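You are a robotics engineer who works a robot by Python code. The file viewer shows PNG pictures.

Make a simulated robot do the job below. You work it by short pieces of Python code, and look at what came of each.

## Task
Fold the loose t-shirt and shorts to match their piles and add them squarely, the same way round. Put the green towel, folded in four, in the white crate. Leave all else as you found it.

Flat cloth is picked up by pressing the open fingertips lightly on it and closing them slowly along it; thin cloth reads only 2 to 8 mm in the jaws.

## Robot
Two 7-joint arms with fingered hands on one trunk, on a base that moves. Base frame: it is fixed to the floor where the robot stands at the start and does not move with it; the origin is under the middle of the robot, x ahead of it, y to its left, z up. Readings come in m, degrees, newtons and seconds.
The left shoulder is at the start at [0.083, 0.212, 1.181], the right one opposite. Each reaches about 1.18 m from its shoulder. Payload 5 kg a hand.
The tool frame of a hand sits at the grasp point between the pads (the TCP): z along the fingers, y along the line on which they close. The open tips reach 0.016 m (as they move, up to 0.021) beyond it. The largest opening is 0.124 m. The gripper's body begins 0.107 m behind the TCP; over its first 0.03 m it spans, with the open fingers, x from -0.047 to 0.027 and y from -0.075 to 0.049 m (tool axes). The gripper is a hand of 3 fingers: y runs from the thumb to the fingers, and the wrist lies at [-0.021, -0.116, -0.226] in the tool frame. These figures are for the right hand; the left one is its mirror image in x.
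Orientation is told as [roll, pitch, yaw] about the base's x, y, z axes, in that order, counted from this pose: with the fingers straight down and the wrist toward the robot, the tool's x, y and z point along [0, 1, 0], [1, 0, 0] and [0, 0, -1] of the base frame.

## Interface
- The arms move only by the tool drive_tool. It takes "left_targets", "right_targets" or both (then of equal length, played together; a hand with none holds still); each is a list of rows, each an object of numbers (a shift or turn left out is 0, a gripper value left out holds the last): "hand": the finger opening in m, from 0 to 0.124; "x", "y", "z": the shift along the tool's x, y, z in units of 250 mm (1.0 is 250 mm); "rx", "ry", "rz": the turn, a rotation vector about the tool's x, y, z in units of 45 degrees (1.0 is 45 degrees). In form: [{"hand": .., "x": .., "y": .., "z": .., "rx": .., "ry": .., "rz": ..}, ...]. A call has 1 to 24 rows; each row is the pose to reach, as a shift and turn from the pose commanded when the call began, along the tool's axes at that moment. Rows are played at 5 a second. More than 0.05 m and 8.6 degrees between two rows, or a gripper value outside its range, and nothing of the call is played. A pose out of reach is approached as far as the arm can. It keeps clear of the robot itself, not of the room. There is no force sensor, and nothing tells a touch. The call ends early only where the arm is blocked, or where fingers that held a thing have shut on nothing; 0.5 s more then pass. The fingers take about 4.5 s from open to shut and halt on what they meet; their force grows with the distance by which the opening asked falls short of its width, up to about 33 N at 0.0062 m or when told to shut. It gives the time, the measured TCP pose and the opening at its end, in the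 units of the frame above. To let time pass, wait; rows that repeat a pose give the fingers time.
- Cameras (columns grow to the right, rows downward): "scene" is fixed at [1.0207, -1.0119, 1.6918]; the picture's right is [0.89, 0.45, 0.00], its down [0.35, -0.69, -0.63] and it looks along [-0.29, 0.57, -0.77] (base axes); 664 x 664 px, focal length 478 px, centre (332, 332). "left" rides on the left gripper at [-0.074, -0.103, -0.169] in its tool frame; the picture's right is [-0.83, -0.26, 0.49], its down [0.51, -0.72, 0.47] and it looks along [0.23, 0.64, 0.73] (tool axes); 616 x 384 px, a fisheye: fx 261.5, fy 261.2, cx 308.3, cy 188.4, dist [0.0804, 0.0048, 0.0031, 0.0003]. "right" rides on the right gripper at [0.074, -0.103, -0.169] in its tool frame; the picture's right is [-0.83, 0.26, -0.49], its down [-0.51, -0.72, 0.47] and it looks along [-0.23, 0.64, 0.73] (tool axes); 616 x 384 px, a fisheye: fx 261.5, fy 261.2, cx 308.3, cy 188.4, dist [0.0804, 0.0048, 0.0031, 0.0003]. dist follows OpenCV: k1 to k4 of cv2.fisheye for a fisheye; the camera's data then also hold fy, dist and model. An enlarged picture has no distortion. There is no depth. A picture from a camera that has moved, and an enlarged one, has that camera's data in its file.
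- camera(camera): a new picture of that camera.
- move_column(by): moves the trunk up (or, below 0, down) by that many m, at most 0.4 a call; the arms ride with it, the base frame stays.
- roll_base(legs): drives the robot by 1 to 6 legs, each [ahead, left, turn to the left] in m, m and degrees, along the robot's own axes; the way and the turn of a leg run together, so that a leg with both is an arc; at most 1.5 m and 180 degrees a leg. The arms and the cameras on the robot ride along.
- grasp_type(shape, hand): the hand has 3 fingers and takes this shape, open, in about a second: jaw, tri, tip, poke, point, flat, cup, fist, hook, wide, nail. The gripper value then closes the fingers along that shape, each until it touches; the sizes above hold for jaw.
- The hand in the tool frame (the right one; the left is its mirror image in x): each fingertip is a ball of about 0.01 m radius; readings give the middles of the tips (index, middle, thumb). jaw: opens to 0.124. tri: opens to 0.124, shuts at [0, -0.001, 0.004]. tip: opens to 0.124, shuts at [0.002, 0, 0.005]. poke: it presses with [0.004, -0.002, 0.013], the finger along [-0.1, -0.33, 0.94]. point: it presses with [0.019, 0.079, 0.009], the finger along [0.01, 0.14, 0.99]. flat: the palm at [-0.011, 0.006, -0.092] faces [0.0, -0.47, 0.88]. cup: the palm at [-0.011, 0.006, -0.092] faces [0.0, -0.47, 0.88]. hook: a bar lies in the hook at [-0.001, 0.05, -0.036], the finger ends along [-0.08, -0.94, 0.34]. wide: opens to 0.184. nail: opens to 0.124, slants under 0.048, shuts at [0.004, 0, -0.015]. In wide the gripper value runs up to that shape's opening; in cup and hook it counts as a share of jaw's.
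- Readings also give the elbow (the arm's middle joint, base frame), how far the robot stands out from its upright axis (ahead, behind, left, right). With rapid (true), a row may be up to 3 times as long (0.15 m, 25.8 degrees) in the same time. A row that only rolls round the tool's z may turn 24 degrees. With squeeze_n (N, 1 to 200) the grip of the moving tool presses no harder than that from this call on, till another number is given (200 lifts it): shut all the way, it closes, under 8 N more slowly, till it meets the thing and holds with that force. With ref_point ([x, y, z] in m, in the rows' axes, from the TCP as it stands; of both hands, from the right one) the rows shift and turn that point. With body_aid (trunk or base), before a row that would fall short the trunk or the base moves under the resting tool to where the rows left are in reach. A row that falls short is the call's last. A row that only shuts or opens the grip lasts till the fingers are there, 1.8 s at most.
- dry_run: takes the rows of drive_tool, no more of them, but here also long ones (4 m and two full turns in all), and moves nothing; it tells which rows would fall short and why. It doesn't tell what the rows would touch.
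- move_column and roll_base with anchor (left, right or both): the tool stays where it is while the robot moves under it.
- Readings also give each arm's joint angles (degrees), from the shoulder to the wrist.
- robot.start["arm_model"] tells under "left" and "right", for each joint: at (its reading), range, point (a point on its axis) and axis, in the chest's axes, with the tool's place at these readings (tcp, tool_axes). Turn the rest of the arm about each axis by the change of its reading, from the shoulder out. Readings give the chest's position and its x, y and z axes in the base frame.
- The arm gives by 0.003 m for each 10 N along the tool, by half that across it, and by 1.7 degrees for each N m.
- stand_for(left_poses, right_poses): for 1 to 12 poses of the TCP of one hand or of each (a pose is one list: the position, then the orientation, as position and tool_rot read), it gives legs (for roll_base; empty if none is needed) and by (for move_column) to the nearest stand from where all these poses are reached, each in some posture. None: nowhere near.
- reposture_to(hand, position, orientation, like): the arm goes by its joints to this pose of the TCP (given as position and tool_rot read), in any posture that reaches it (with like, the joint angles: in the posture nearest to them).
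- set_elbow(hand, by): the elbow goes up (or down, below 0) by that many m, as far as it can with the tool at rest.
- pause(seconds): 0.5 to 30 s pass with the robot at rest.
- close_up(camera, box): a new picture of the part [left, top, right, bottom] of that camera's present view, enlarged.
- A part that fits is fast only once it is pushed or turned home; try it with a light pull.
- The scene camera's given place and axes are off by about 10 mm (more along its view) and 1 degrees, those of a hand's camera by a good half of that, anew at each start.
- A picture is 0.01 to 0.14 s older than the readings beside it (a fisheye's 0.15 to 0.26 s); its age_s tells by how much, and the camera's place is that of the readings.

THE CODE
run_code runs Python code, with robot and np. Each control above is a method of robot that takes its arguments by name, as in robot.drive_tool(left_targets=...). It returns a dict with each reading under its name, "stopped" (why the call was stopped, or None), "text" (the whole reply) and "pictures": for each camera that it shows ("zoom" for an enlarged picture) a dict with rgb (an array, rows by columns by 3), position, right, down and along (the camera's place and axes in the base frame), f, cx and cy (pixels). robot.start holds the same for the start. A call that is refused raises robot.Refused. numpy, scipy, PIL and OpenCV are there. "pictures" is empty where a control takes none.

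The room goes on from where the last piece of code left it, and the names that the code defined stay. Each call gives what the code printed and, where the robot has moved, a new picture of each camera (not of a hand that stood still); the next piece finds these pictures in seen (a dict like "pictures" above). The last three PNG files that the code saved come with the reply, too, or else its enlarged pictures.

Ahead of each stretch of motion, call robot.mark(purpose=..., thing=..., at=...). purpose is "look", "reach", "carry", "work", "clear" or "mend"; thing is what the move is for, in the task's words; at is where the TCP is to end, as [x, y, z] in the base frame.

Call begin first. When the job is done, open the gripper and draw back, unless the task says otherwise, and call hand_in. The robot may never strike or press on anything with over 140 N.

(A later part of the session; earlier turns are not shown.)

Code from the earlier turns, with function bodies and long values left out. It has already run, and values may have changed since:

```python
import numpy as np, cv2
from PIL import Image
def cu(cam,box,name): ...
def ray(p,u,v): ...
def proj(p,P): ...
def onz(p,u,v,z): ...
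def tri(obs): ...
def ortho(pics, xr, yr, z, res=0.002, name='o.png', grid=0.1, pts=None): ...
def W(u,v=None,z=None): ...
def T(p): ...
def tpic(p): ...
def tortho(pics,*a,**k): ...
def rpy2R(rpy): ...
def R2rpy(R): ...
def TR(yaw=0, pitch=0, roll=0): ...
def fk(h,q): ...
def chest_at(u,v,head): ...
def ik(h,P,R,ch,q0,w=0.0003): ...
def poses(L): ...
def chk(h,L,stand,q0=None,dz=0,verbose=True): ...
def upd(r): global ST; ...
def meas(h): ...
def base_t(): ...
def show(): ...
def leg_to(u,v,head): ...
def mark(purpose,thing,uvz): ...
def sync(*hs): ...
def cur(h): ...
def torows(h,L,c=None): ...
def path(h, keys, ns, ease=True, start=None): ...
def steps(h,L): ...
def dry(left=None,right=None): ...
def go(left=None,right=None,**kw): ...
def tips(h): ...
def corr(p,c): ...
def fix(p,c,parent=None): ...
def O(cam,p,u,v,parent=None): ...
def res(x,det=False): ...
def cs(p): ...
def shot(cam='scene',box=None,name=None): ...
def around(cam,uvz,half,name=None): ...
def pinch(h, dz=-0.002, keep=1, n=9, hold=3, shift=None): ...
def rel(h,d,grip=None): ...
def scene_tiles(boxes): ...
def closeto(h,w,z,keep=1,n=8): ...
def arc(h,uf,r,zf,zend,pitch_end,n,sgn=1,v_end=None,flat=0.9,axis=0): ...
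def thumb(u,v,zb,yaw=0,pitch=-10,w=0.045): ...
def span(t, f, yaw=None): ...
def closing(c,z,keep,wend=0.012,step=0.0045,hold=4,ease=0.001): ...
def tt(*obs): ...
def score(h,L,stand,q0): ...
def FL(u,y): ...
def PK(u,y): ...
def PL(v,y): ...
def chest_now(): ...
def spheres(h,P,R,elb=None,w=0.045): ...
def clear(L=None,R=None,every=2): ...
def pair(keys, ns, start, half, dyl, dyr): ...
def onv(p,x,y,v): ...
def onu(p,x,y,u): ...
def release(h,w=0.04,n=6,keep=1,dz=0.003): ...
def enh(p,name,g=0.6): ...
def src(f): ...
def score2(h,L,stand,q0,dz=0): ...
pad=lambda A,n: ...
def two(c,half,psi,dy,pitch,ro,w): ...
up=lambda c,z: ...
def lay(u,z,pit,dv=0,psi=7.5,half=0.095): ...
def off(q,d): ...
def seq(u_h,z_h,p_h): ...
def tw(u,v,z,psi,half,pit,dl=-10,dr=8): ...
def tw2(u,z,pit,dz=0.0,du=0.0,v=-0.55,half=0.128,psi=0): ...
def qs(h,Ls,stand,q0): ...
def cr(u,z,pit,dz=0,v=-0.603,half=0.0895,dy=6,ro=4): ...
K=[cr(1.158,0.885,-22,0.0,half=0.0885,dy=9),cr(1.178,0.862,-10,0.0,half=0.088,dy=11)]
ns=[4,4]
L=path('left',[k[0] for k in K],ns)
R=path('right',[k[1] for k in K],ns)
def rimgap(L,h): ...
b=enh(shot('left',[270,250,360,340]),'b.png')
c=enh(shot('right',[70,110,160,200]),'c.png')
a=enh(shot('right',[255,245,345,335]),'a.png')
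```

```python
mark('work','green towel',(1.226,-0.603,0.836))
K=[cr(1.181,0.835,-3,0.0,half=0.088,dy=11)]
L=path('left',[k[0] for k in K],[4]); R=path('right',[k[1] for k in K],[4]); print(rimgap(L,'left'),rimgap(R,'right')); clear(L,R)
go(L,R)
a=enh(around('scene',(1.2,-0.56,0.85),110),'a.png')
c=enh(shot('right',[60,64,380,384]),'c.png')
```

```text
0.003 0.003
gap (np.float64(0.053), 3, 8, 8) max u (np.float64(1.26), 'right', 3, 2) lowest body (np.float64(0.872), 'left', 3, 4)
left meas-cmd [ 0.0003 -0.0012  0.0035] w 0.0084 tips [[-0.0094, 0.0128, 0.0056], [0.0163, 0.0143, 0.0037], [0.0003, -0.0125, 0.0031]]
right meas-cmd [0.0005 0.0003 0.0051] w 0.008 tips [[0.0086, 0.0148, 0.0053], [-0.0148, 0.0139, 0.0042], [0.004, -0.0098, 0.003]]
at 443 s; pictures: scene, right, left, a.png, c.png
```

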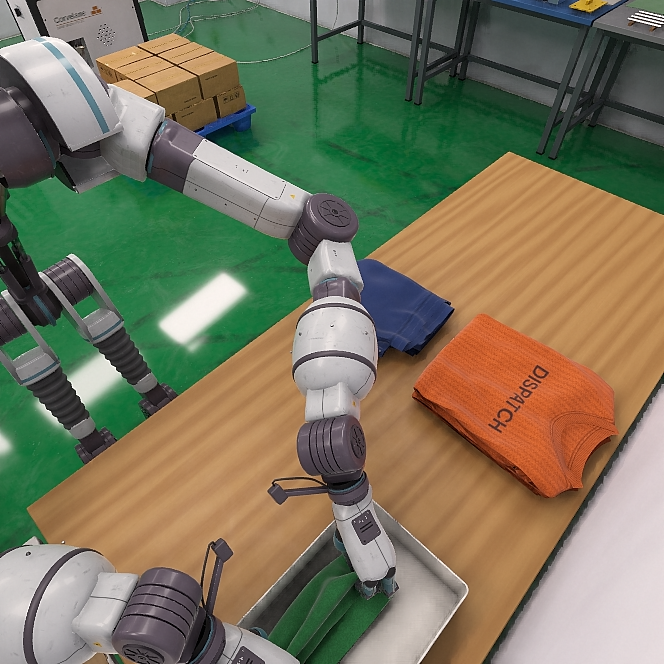

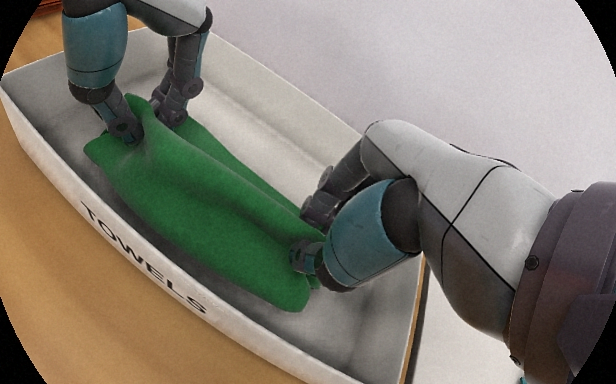

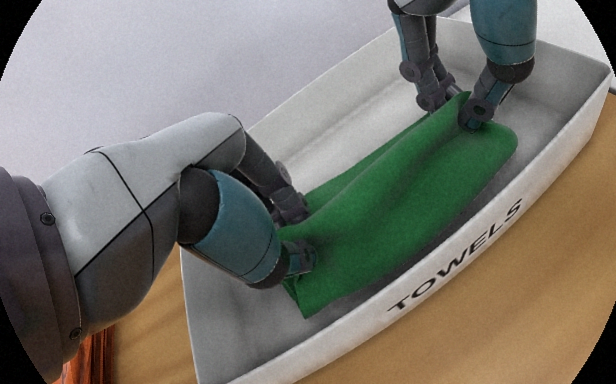

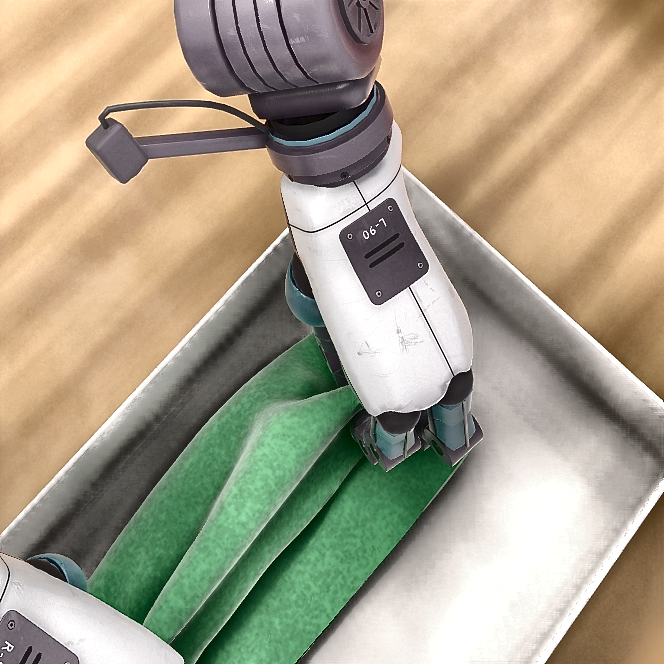

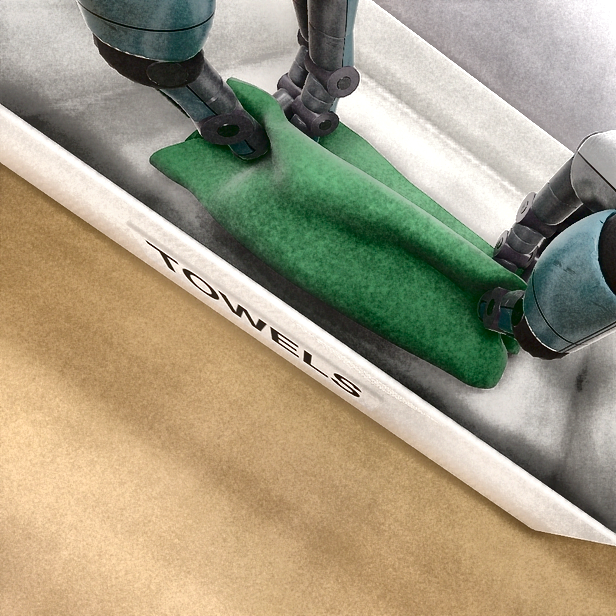

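```python
s0=shot('scene',[330,470,490,630])
K=[cr(1.203,0.8358,-3,-0.0012,half=0.088,dy=11)]
L=path('left',[k[0] for k in K],[4]); R=path('right',[k[1] for k in K],[4]); go(L,R)
s1=shot('scene',[330,470,490,630])
Image.fromarray(np.concatenate([s0['rgb'],s1['rgb']],1)).save('a.png')
```

```text
left meas-cmd [-0.0008 -0.0012  0.0034] w 0.0084 tips [[-0.0094, 0.0128, 0.0056], [0.0163, 0.0143, 0.0037], [0.0003, -0.0125, 0.0031]]
right meas-cmd [-0.0007  0.0004  0.0038] w 0.008 tips [[0.0086, 0.0148, 0.0053], [-0.0148, 0.0139, 0.0042], [0.004, -0.0098, 0.003]]
at 444 s; pictures: scene, right, left, a.png
```

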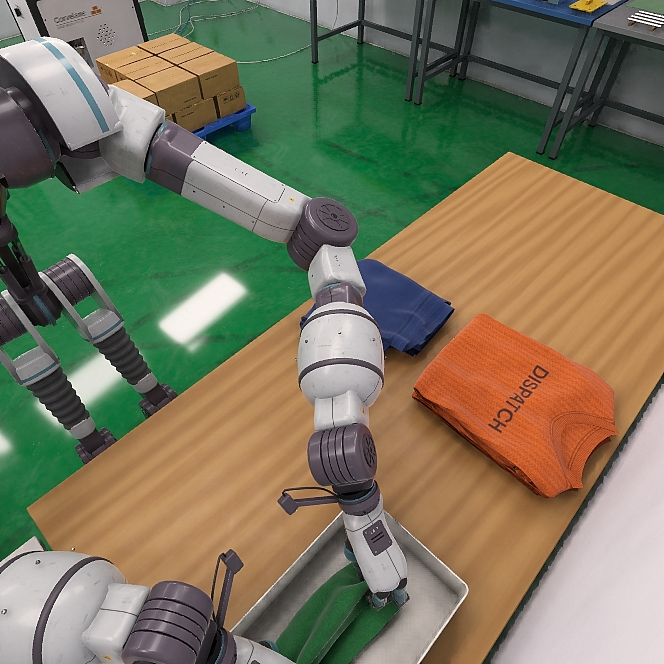

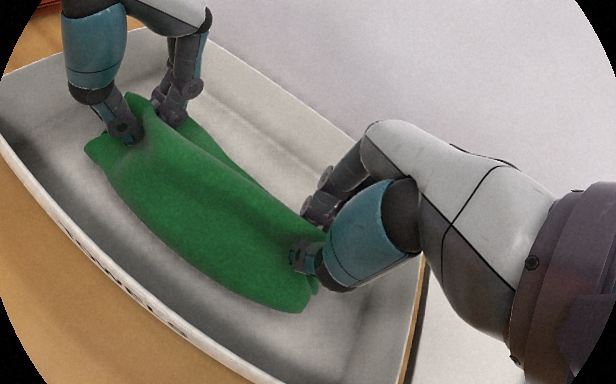

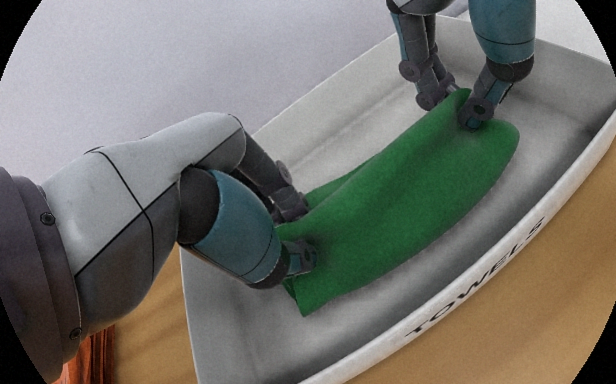

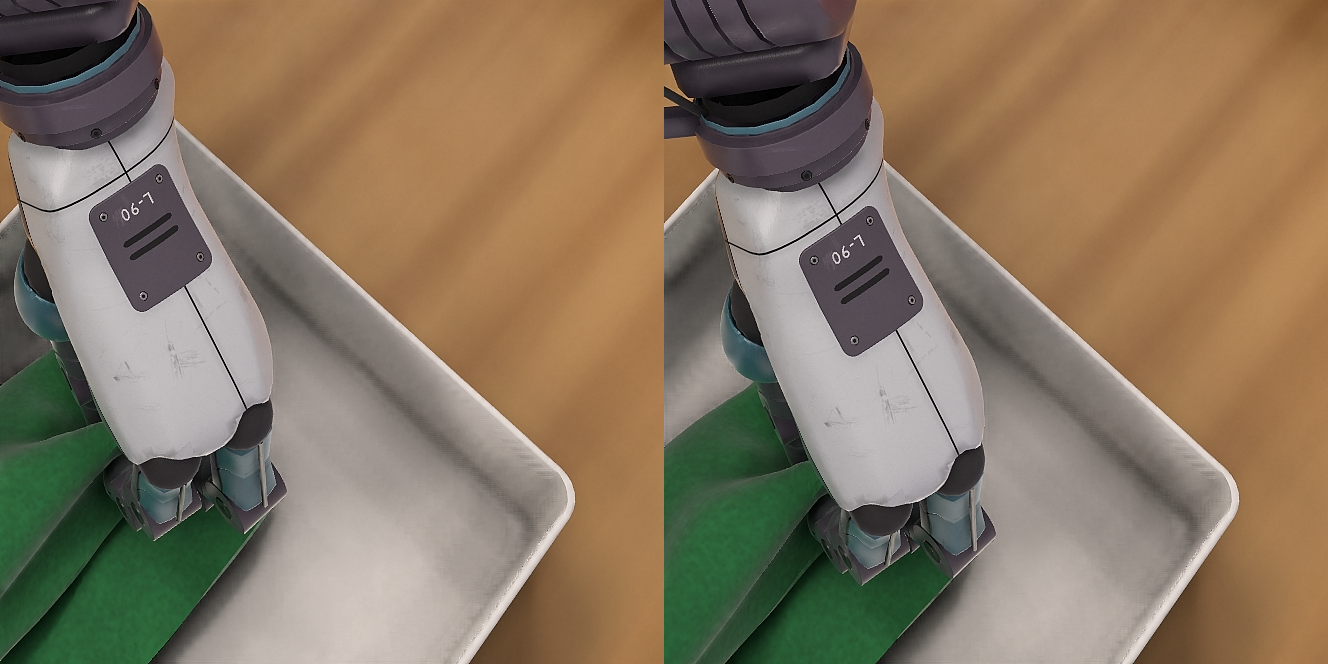

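```python
K=[cr(1.24,0.8358,-4,-0.0012,half=0.088,dy=11),cr(1.236,0.858,-8,0,half=0.088,dy=11),cr(1.205,0.875,-16,0,half=0.088,dy=10),cr(1.178,0.866,-18,0,half=0.088,dy=10)]
ns=[6,3,3,3]
L=path('left',[k[0] for k in K],ns); R=path('right',[k[1] for k in K],ns); print(rimgap(L,'left'),rimgap(R,'right')); clear(L,R); go(L,R)
a=enh(around('scene',(1.2,-0.56,0.85),110),'a.png')
b=enh(shot('left',[250,64,570,384]),'b.png'); c=enh(shot('right',[60,64,380,384]),'c.png')
```

```text
0.006 0.006
gap (np.float64(0.053), 0, 8, 8) max u (np.float64(1.317), 'right', 6, 2) lowest body (np.float64(0.872), 'left', 2, 4)
left meas-cmd [ 0.0008 -0.0005  0.0009] w 0.0084 tips [[-0.0092, 0.0142, 0.0052], [0.0167, 0.0145, 0.0037], [0.0008, -0.0118, 0.0028]]
right meas-cmd [-0.     -0.0003  0.0002] w 0.008 tips [[0.0086, 0.0148, 0.0053], [-0.0148, 0.0139, 0.0042], [0.003, -0.0108, 0.0021]]
at 448 s; pictures: scene, right, left, a.png, b.png, c.png
```

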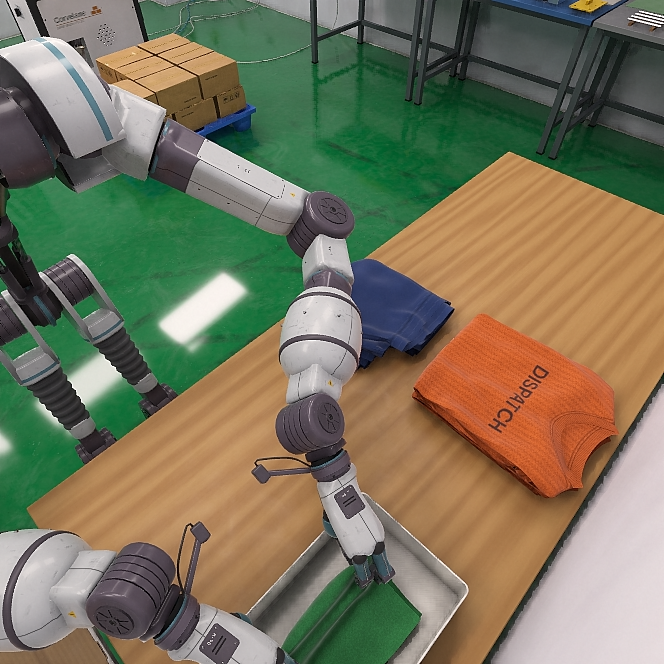

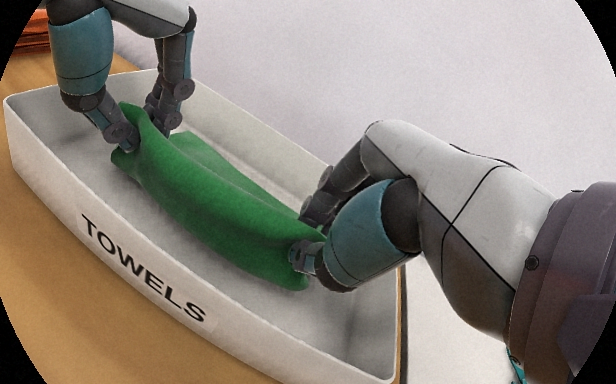

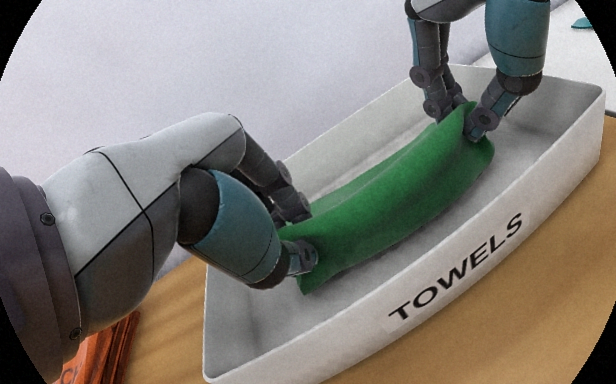

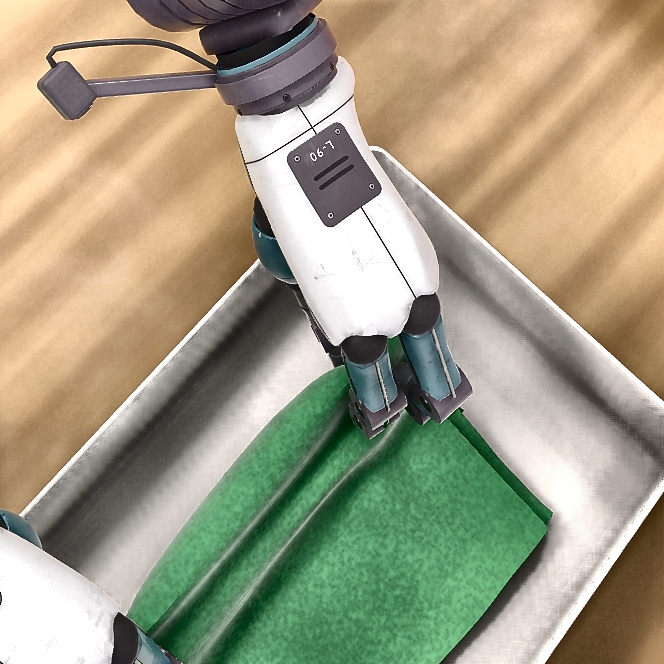

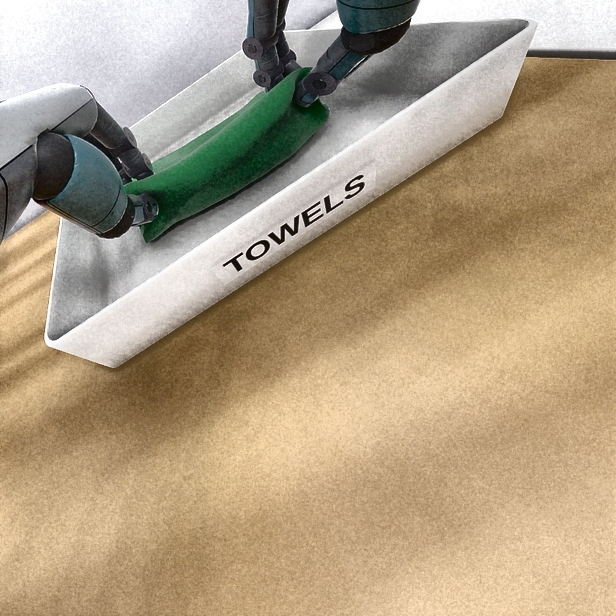

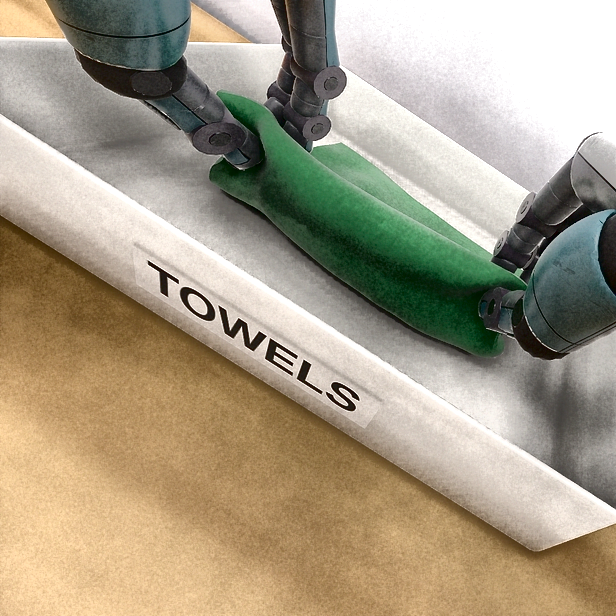

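```python
def crw(u,z,pit,w,dy=10,half=0.088):
    l,r_=cr(u,z,pit,0,half=half,dy=dy); l[6]=r_[6]=w; return l,r_
mark('clear','green towel',(1.17,-0.603,0.98))
K=[crw(1.175,0.865,-14,0.018),crw(1.171,0.868,-5,0.03,11),crw(1.165,0.878,3,0.042,12),crw(1.16,0.91,4,0.045,13,0.09),crw(1.16,0.98,0,0.045,14,0.105)]
ns=[2,3,3,3,5]
L=path('left',[k[0] for k in K],ns); R=path('right',[k[1] for k in K],ns); print(rimgap(L,'left'),rimgap(R,'right'),steps('left',L)); clear(L,R); go(L,R)
a=enh(around('scene',(1.2,-0.56,0.85),110),'a.png')
b=enh(around('left',(1.21,-0.62,0.82),120),'b.png'); c=enh(around('right',(1.21,-0.58,0.82),120),'c.png')
```

```text
0.007 0.007 (np.float64(0.01870844579154599), np.float64(3.2146131798565))
gap (np.float64(0.051), 6, 8, 8) max u (np.float64(1.248), 'right', 6, 2) lowest body (np.float64(0.887), 'left', 0, 4)
left meas-cmd [ 0.0004 -0.0006  0.0002] w 0.0412 tips [[-0.0085, 0.0317, 0.005], [0.0165, 0.0315, 0.0048], [0.0015, -0.0333, 0.004]]
right meas-cmd [ 0.0006 -0.0006 -0.0006] w 0.0433 tips [[0.0088, 0.0317, 0.0046], [-0.0157, 0.0322, 0.0042], [-0.0008, -0.0329, 0.0045]]
at 451 s; pictures: scene, right, left, a.png, b.png, c.png
```

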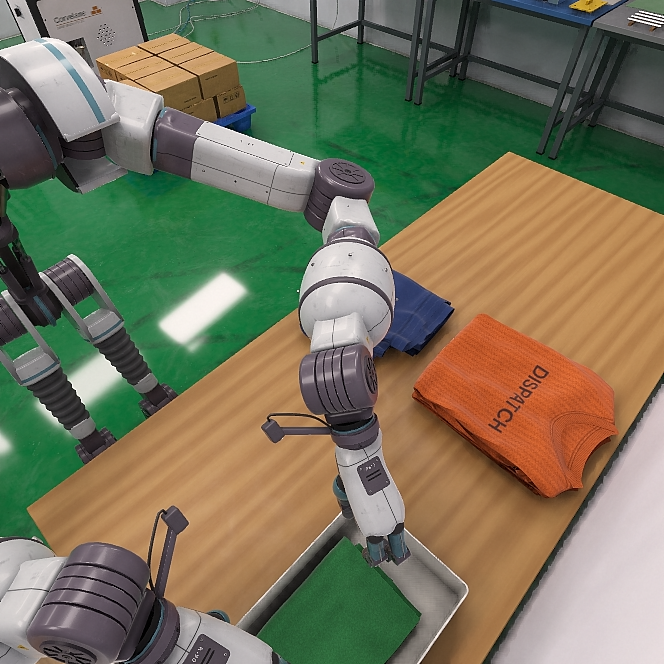

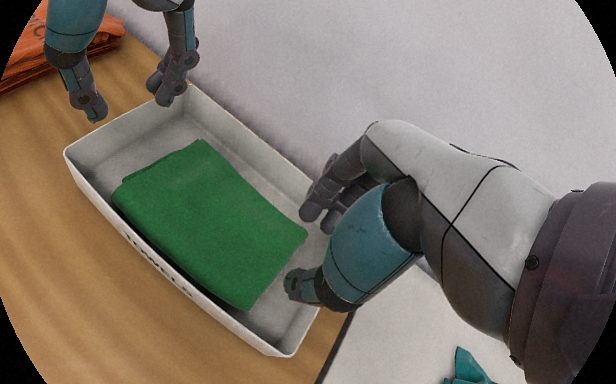

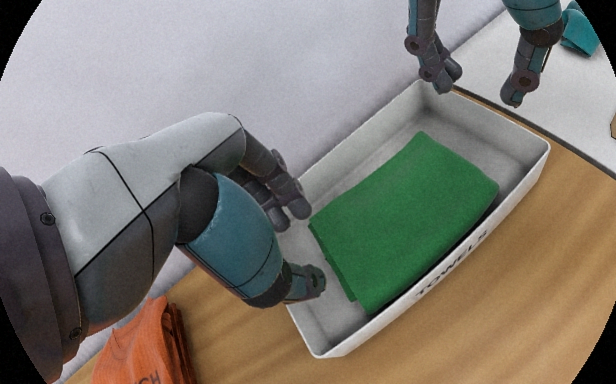

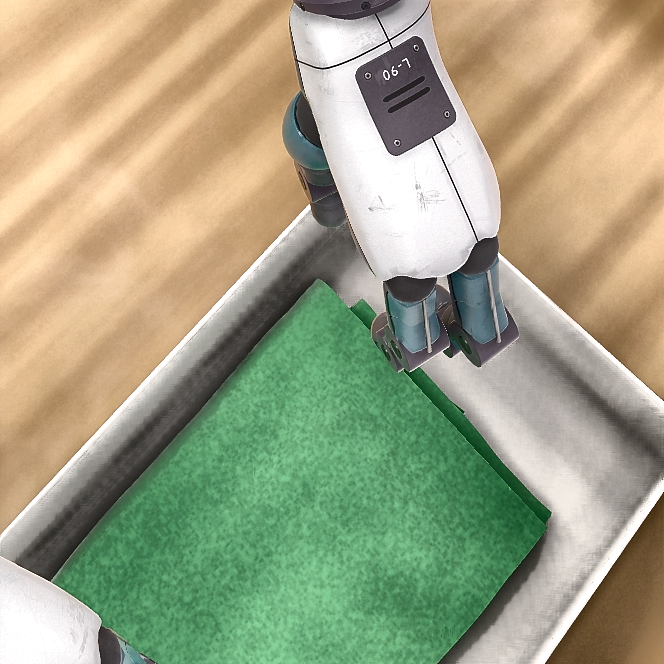

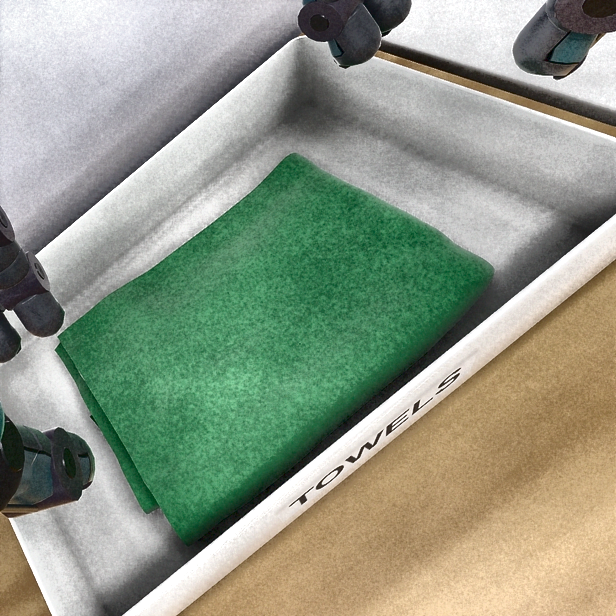

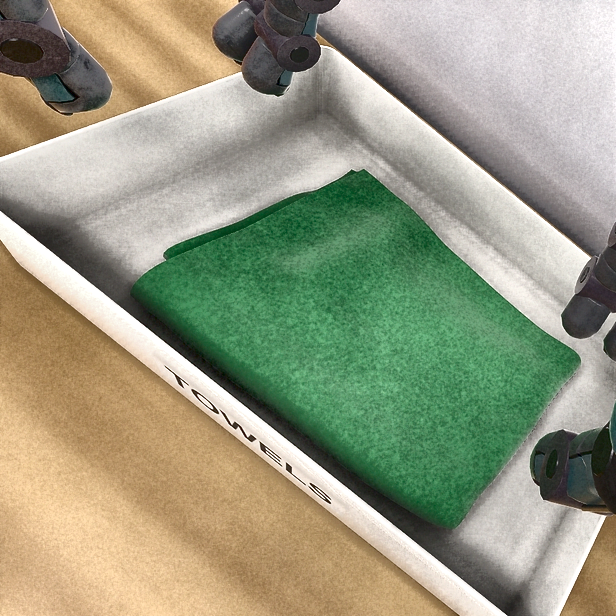

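```python
pl=shot('left'); pr=shot('right')
z1=around('left',(1.21,-0.48,0.815),55); z2=around('scene',(1.22,-0.49,0.815),55)
enh(z1,'a.png',0.5); enh(z2,'b.png',0.5)
tortho([pl,b],(1.08,1.34),(-0.80,-0.40),0.82,0.0005,'c.png',grid=0.05)
```

```text
at 451 s; pictures: a.png, b.png, c.png
```

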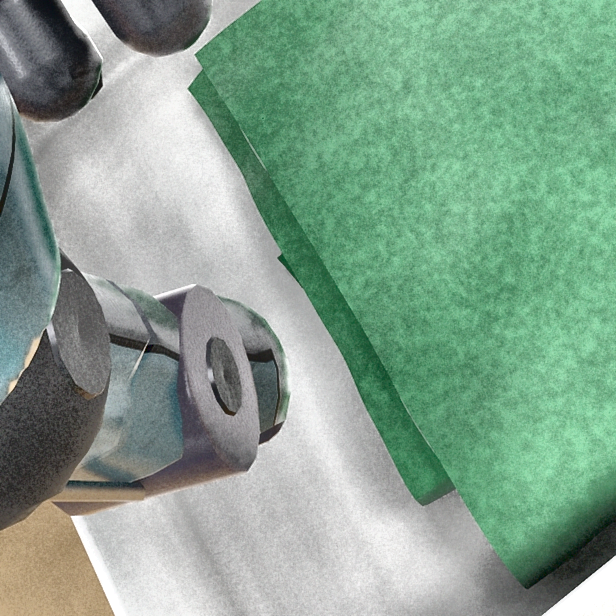

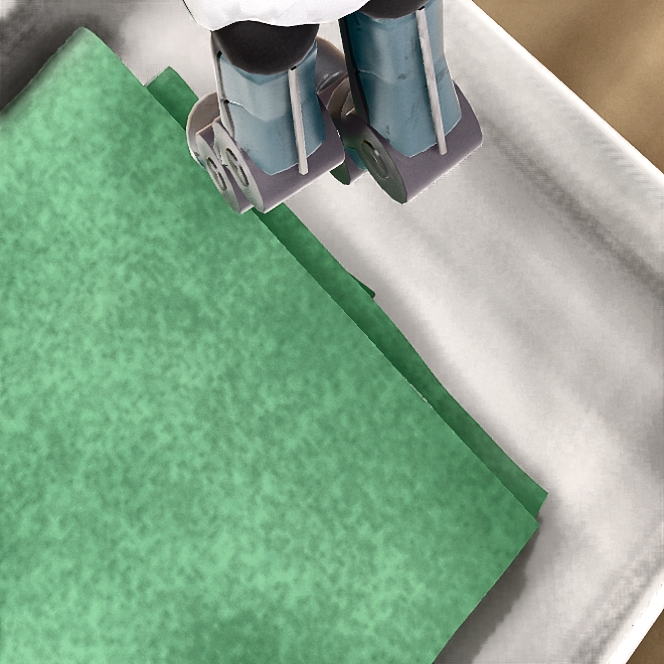

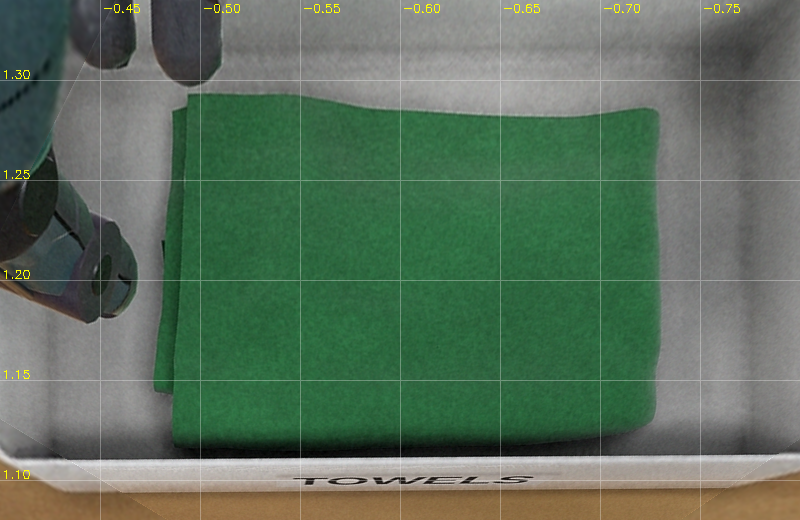

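```python
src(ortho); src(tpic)
ZL=[around('left',(u_,v_,0.82),50) for u_ in (1.17,1.25) for v_ in (-0.52,-0.60,-0.68)]
ZR=[around('right',(u_,v_,0.82),50) for u_ in (1.17,1.25) for v_ in (-0.52,-0.60,-0.68)]
ZS=[around('scene',(u_,v_,0.82),55) for u_,v_ in ((1.17,-0.53),(1.25,-0.53),(1.19,-0.61))]
for p in (ZL[0],ZR[0],ZS[0]): print(T(np.array(p['position'])).round(3),p['f'])
```

```text
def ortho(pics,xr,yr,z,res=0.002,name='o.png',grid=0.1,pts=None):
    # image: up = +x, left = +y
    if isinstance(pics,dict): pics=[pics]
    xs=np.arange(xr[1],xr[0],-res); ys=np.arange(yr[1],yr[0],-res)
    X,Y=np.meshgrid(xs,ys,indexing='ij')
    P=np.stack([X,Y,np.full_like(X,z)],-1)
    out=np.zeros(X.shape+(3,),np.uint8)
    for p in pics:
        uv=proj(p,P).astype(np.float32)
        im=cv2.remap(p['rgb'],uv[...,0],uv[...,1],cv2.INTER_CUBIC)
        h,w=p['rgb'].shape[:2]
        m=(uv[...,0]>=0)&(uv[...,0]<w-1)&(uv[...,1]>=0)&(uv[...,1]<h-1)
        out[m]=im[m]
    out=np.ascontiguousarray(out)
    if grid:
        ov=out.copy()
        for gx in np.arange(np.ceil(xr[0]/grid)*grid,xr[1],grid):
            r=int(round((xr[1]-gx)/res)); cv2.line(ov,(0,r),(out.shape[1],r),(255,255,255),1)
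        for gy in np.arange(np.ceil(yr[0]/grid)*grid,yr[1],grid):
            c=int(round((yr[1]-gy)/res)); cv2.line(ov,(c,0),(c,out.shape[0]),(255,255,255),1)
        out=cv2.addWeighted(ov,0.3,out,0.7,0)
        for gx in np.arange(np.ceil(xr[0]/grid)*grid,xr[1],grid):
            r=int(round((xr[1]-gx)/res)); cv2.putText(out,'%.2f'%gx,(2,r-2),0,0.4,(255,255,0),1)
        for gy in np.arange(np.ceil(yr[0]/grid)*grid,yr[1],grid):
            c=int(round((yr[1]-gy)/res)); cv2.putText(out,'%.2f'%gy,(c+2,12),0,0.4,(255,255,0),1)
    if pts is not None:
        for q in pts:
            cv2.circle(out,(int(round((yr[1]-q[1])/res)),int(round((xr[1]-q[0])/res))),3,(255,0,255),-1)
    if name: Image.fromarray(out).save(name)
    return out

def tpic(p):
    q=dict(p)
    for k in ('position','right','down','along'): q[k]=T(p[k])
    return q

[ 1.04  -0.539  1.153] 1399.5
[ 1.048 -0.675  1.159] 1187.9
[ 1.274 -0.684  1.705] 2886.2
at 451 s; pictures: 1240_zoom.png, 1243_zoom.png, 1246_zoom.png
```

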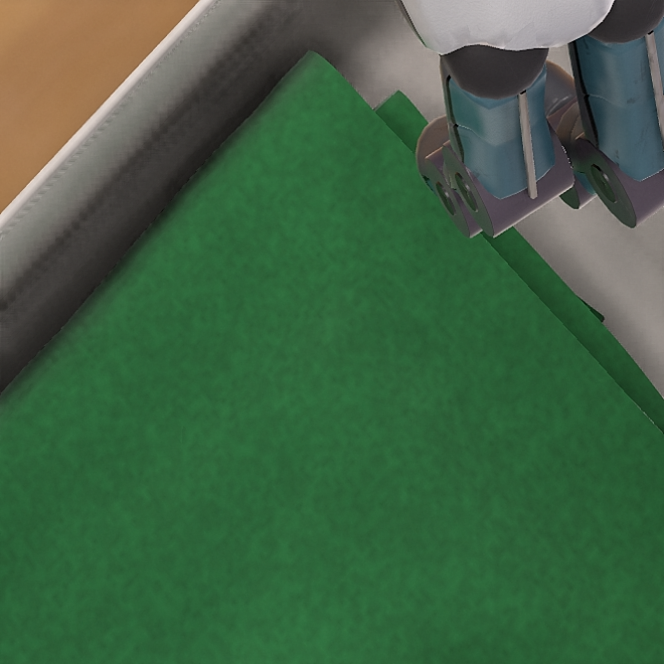

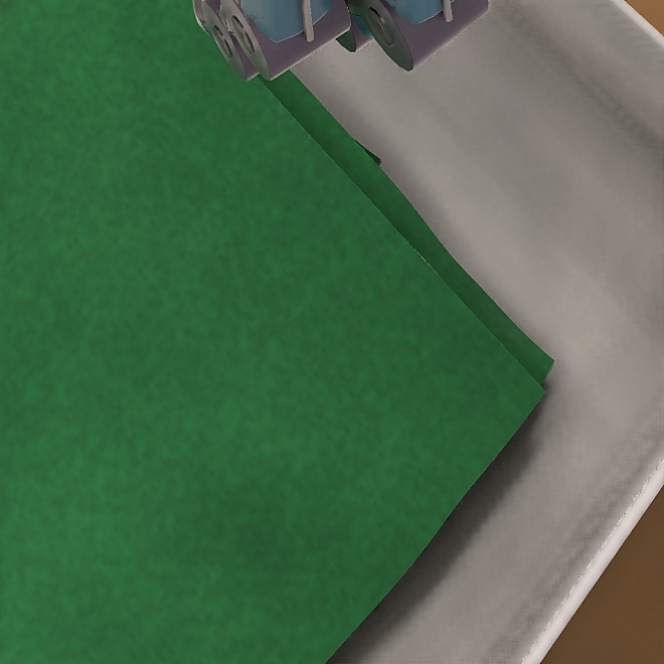

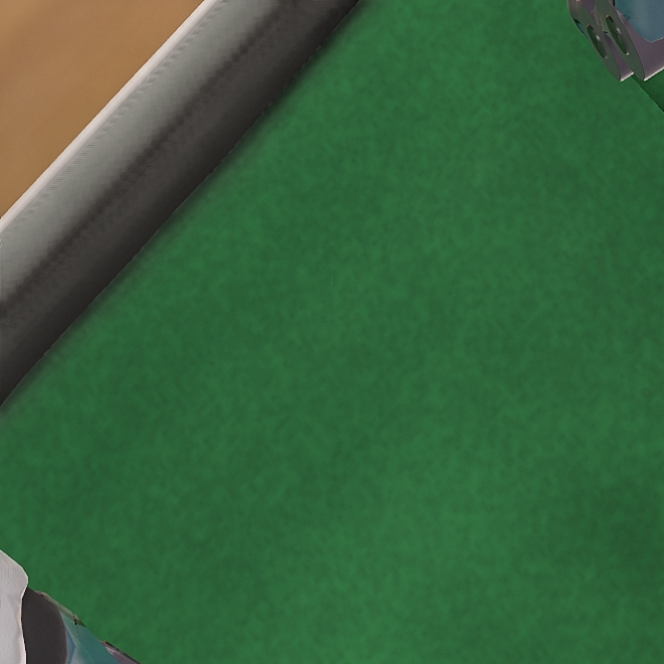

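```python
def hmap(PA,PB,ur,vr,zs,res=0.0008,win=7):
    def feat(P,z):
        g=tortho(P,ur,vr,z,res,None,grid=0)[...,1].astype(np.float32)
        g=cv2.GaussianBlur(g,(0,0),0.9)-cv2.GaussianBlur(g,(0,0),4); return np.clip(g,-6,6)
    best=None; C=[]
    for z in zs:
        A=feat(PA,z); B=feat(PB,z); cc=[]
        for du in (-3,-2,-1,0,1,2,3):
            Bs=np.roll(B,du,0); G=lambda x: cv2.GaussianBlur(x,(0,0),win)
            cc.append(G(A*Bs)/np.sqrt(G(A*A)*G(Bs*Bs)+1e-6))
        C.append(cc)
    return np.array(C)
zs=np.arange(0.800,0.8551,0.001)
C=hmap(ZL,ZR,(1.10,1.31),(-0.745,-0.465),zs)
sc=C.max(0)[:,40:220,40:310].mean((1,2)); print(sc.round(2)); k=sc.argmax()
Hm=zs[C[:,k].argmax(0)]; Q=C[:,k].max(0)
np.set_printoptions(linewidth=200)
print('u\\v',np.round(-0.465-0.0008*np.arange(35,330,25),3))
for i in range(20,245,12): print(round(1.31-0.0008*i,3),np.round((Hm[i,35:330:25]-0.8)*1000).astype(int), Q[i,35:330:25].min().round(2))
Image.fromarray(cv2.resize(cv2.applyColorMap(((Hm-0.80)/0.055*255).astype(np.uint8),cv2.COLORMAP_JET)[...,::-1],None,fx=2,fy=2)).save('a.png')
```

```text
[0.28 0.46 0.67 0.72 0.59 0.39 0.27]
u\v [-0.493 -0.513 -0.533 -0.553 -0.573 -0.593 -0.613 -0.633 -0.653 -0.673 -0.693 -0.713]
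1.294 [20 21 45 43 44 41 49 38 47 46  3  0] 0.63
1.284 [14 29 54 49 30 55 29 32 49 24 13 16] 0.66
1.275 [11 39 45 37 31 35 34 33 36 32 24 28] 0.72
1.265 [12 50 55 43 25 38 40 36 39 49 26 28] 0.55
1.256 [12 24 26 29 28 24 24 24 47 50 29 29] 0.42
1.246 [16 25 28 31 29 25 27 27 25 29 30 30] 0.39
1.236 [20 26 28 33 30 28 28 29 29 30 32 31] 0.26
1.227 [25 27 30 34 32 29 30 31 31 32 32 32] 0.38
1.217 [27 29 31 36 32 30 30 31 31 31 32 33] 0.35
1.208 [27 29 30 36 33 30 29 30 31 31 32 35] 0.25
1.198 [28 28 31 35 33 30 29 30 30 31 32 35] 0.18
1.188 [29 28 32 35 33 30 30 30 30 31 33 37] 0.31
1.179 [30 30 32 35 33 31 30 31 30 31 33 37] 0.25
1.169 [33 30 32 33 32 31 31 31 31 32 35 18] 0.27
1.16 [34 29 30 31 30 30 31 32 31 32 38 30] 0.36
1.15 [35 32 30 31 31 30 33 33 34 36 41 28] 0.31
1.14 [ 1 35 30 31 32 34 35 35 37 38 41 28] 0.5
1.131 [ 0  1  2 31 32 34  0  1  0  0 10 31] 0.6
1.121 [ 8 14 24 29 30 34 33 14 36 37 27 12] 0.79
at 451 s; pictures: a.png
```

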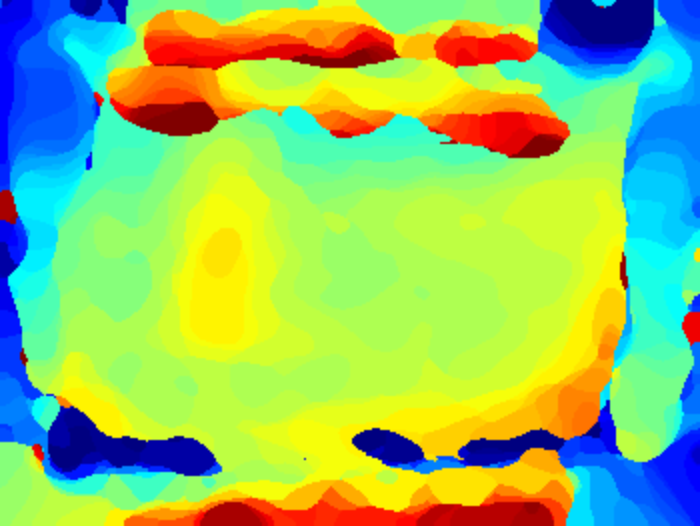

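```python
mark('look','green towel',(1.21,-0.28,0.97))
L=path('left',[(1.21,-0.28,0.97,-50,0,0,0.045)],[8]); R=path('right',[(1.21,-0.90,0.97,50,0,0,0.045)],[8]); print(steps('left',L)); clear(L,R); go(L,R)
z1=around('left',(1.21,-0.49,0.815),50); z2=around('right',(1.21,-0.72,0.815),50)
enh(z1,'a.png',0.5); enh(z2,'b.png',0.5)
z3=around('scene',(1.2,-0.55,0.82),100,'c.png')
```

```text
(np.float64(0.04110368448713538), np.float64(6.650003485502697))
gap (np.float64(0.118), 0, 8, 8) max u (np.float64(1.273), 'right', 7, 2) lowest body (np.float64(0.981), 'right', 0, 14)
left meas-cmd [ 0.0004 -0.0011  0.0004] w 0.0412 tips [[-0.0085, 0.0317, 0.005], [0.0165, 0.0315, 0.0048], [0.0015, -0.0333, 0.004]]
right meas-cmd [ 0.0004 -0.0004  0.    ] w 0.0433 tips [[0.0088, 0.0317, 0.0046], [-0.0157, 0.0322, 0.0042], [-0.0008, -0.0329, 0.0045]]
at 454 s; pictures: scene, right, left, a.png, b.png, c.png
```

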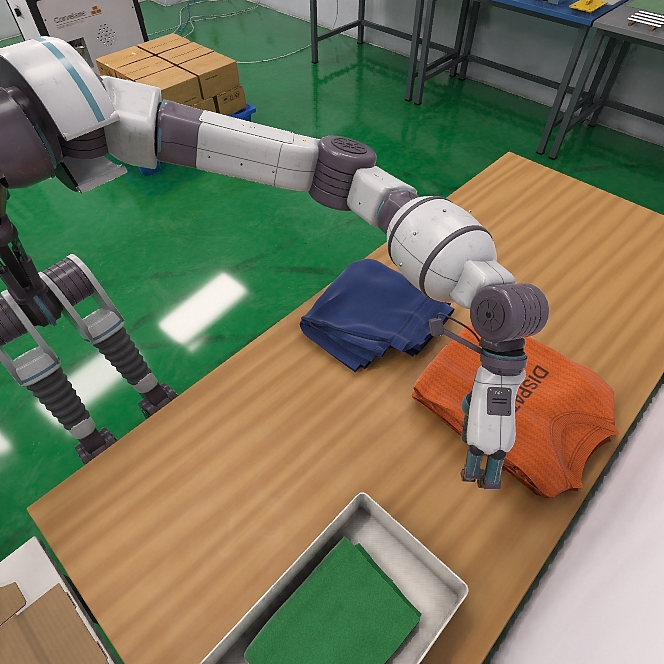

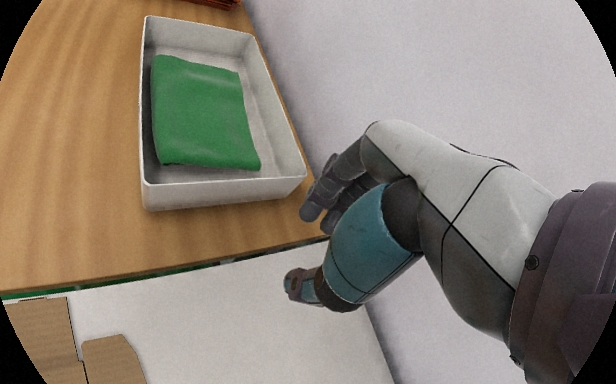

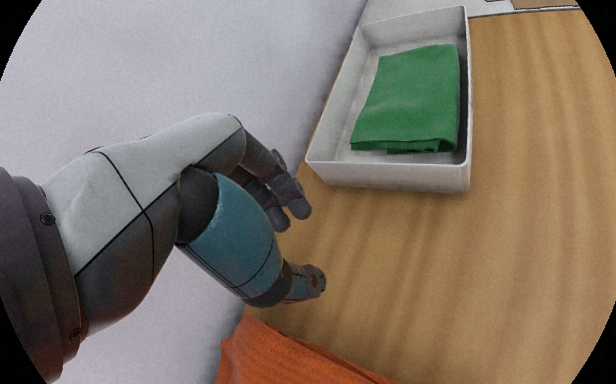

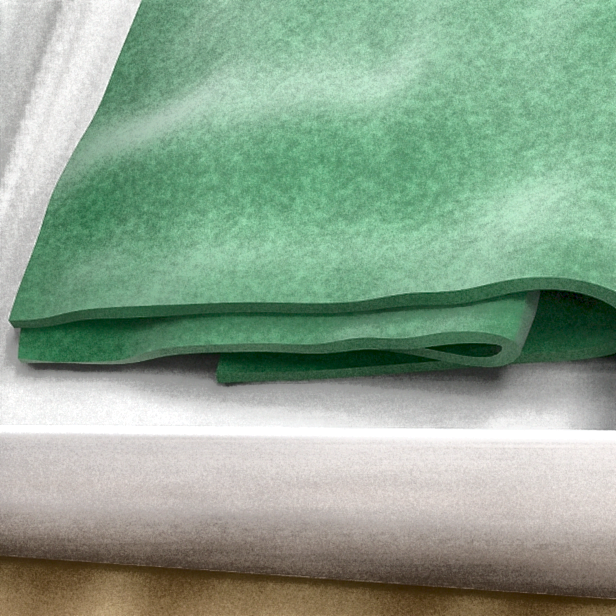

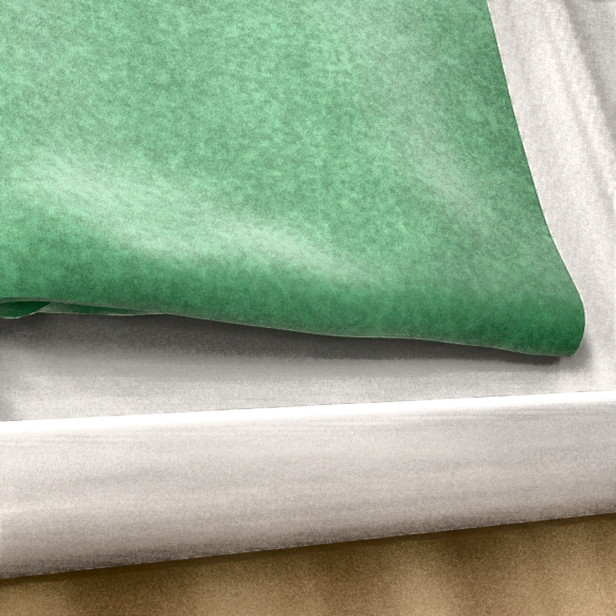

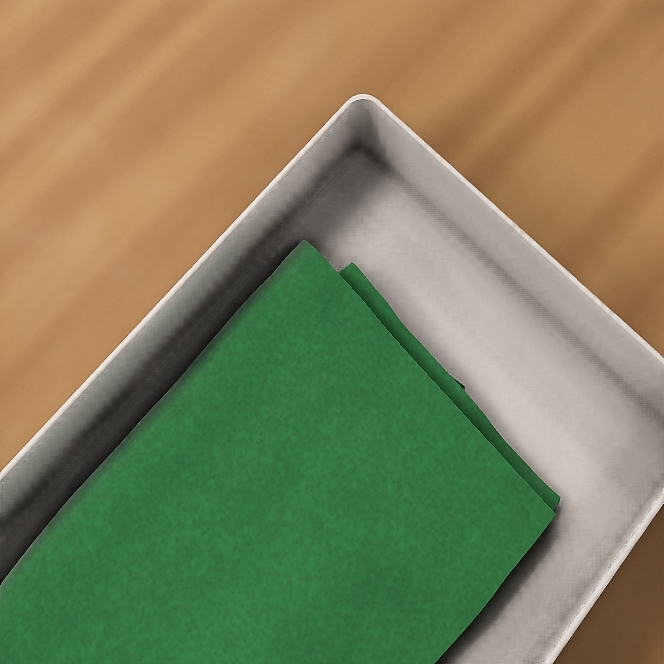

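```python
pl=shot('left'); pr=shot('right')
print('outer top L',tt((z1,10,320),(z3,556,514)),'inner top L',tt((z1,19,358),(z3,559,497)),'outer bottom',tt((z1,218,380),(z3,465,386)))
print('right far',T(onz(z2,580,352,0.813)).round(4))
print('rim FL',tt((pl,307,158),(z3,700,388)) if False else T(onz(pl,307,158,0.874)).round(4),'rim FR',T(onz(pr,306,174,0.876)).round(4))
ps=shot('scene',[420,540,500,620],'a.png')
tortho([pl],(1.07,1.36),(-0.82,-0.38),0.874,0.0005,'b.png',grid=0.02)
tortho([pr,around('right',(1.21,-0.66,0.82),80)],(1.07,1.36),(-0.82,-0.38),0.816,0.0005,'c.png',grid=0.02)
print(T(onz(shot('scene'),440,631,0.875)).round(4))
```

```text
outer top L (array([ 1.2901, -0.4892,  0.8275]), [0.0014, 0.0014]) inner top L (array([ 1.2873, -0.4805,  0.8197]), [0.0017, 0.0017]) outer bottom (array([ 1.2231, -0.4732,  0.8168]), [0.0016, 0.0016])
right far [ 1.2818 -0.7308  0.813 ]
rim FL [ 1.3251 -0.4266  0.874 ] rim FR [ 1.3171 -0.7769  0.876 ]
[ 1.3187 -0.4932  0.875 ]
at 454 s; pictures: a.png, b.png, c.png
```

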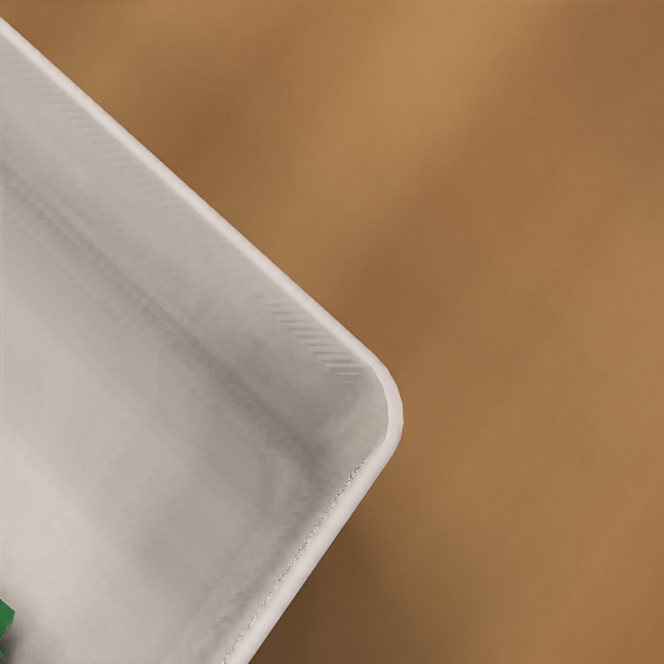

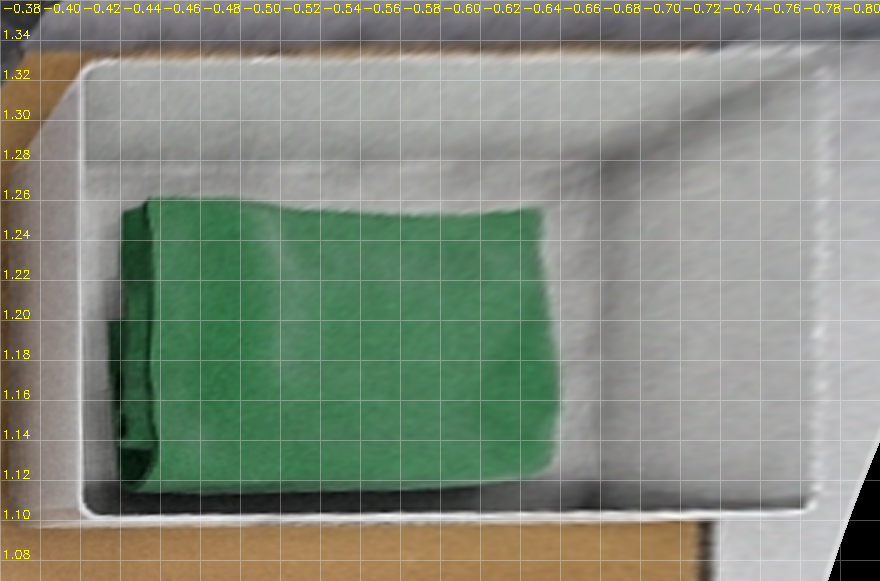

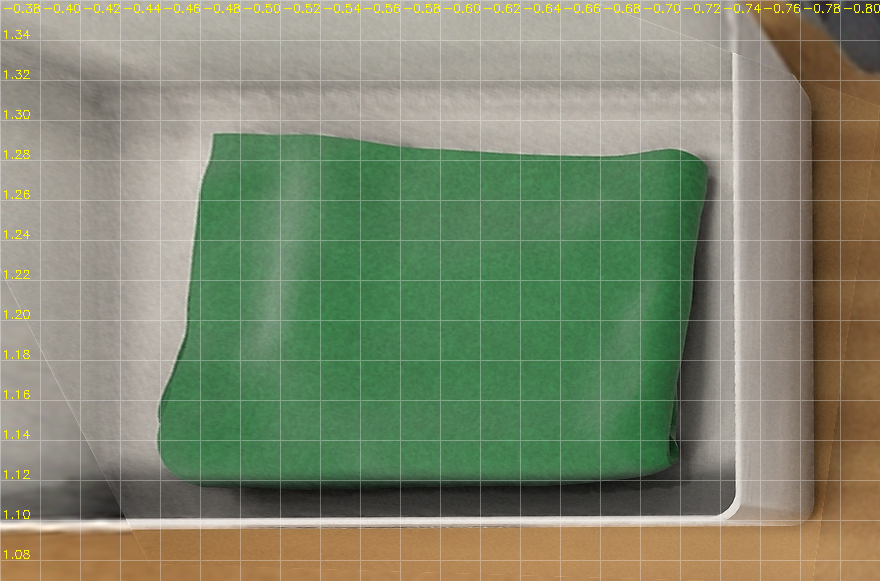

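```python
cL=(1.234,-0.503,0.823,-6,2.5,-1.5,0.054); cR=(1.231,-0.703,0.823,6,2.5,1.5,0.054)
mark('mend','green towel',(1.233,-0.603,0.823))
L=path('left',[(1.225,-0.46,0.94,-16,1,-1,0.054),up(cL,0.868)],[7,4]); R=path('right',[(1.222,-0.74,0.94,16,1,1,0.054),up(cR,0.868)],[7,4]); print(steps('left',L),steps('right',R)); clear(L,R); go(L,R)
a=around('scene',(1.27,-0.52,0.87),70,'a.png'); b=around('right',(1.26,-0.50,0.86),70,'b.png'); c=around('left',(1.26,-0.70,0.86),70,'c.png')
```

```text
(np.float64(0.03513175962618666), np.float64(6.517530827364425)) (np.float64(0.03135366574146825), np.float64(6.517530827364425))
gap (np.float64(0.038), 10, 8, 8) max u (np.float64(1.315), 'left', 10, 2) lowest body (np.float64(0.91), 'left', 10, 4)
left meas-cmd [ 0.0009 -0.0005  0.0004] w 0.0525 tips [[-0.0094, 0.0359, 0.0053], [0.0159, 0.0367, 0.0057], [0.0002, -0.0368, 0.0043]]
right meas-cmd [ 0.0005 -0.0009 -0.0006] w 0.0525 tips [[0.0092, 0.0363, 0.0041], [-0.0162, 0.0356, 0.0052], [0.0001, -0.0374, 0.0041]]
at 457 s; pictures: scene, right, left, a.png, b.png, c.png
```

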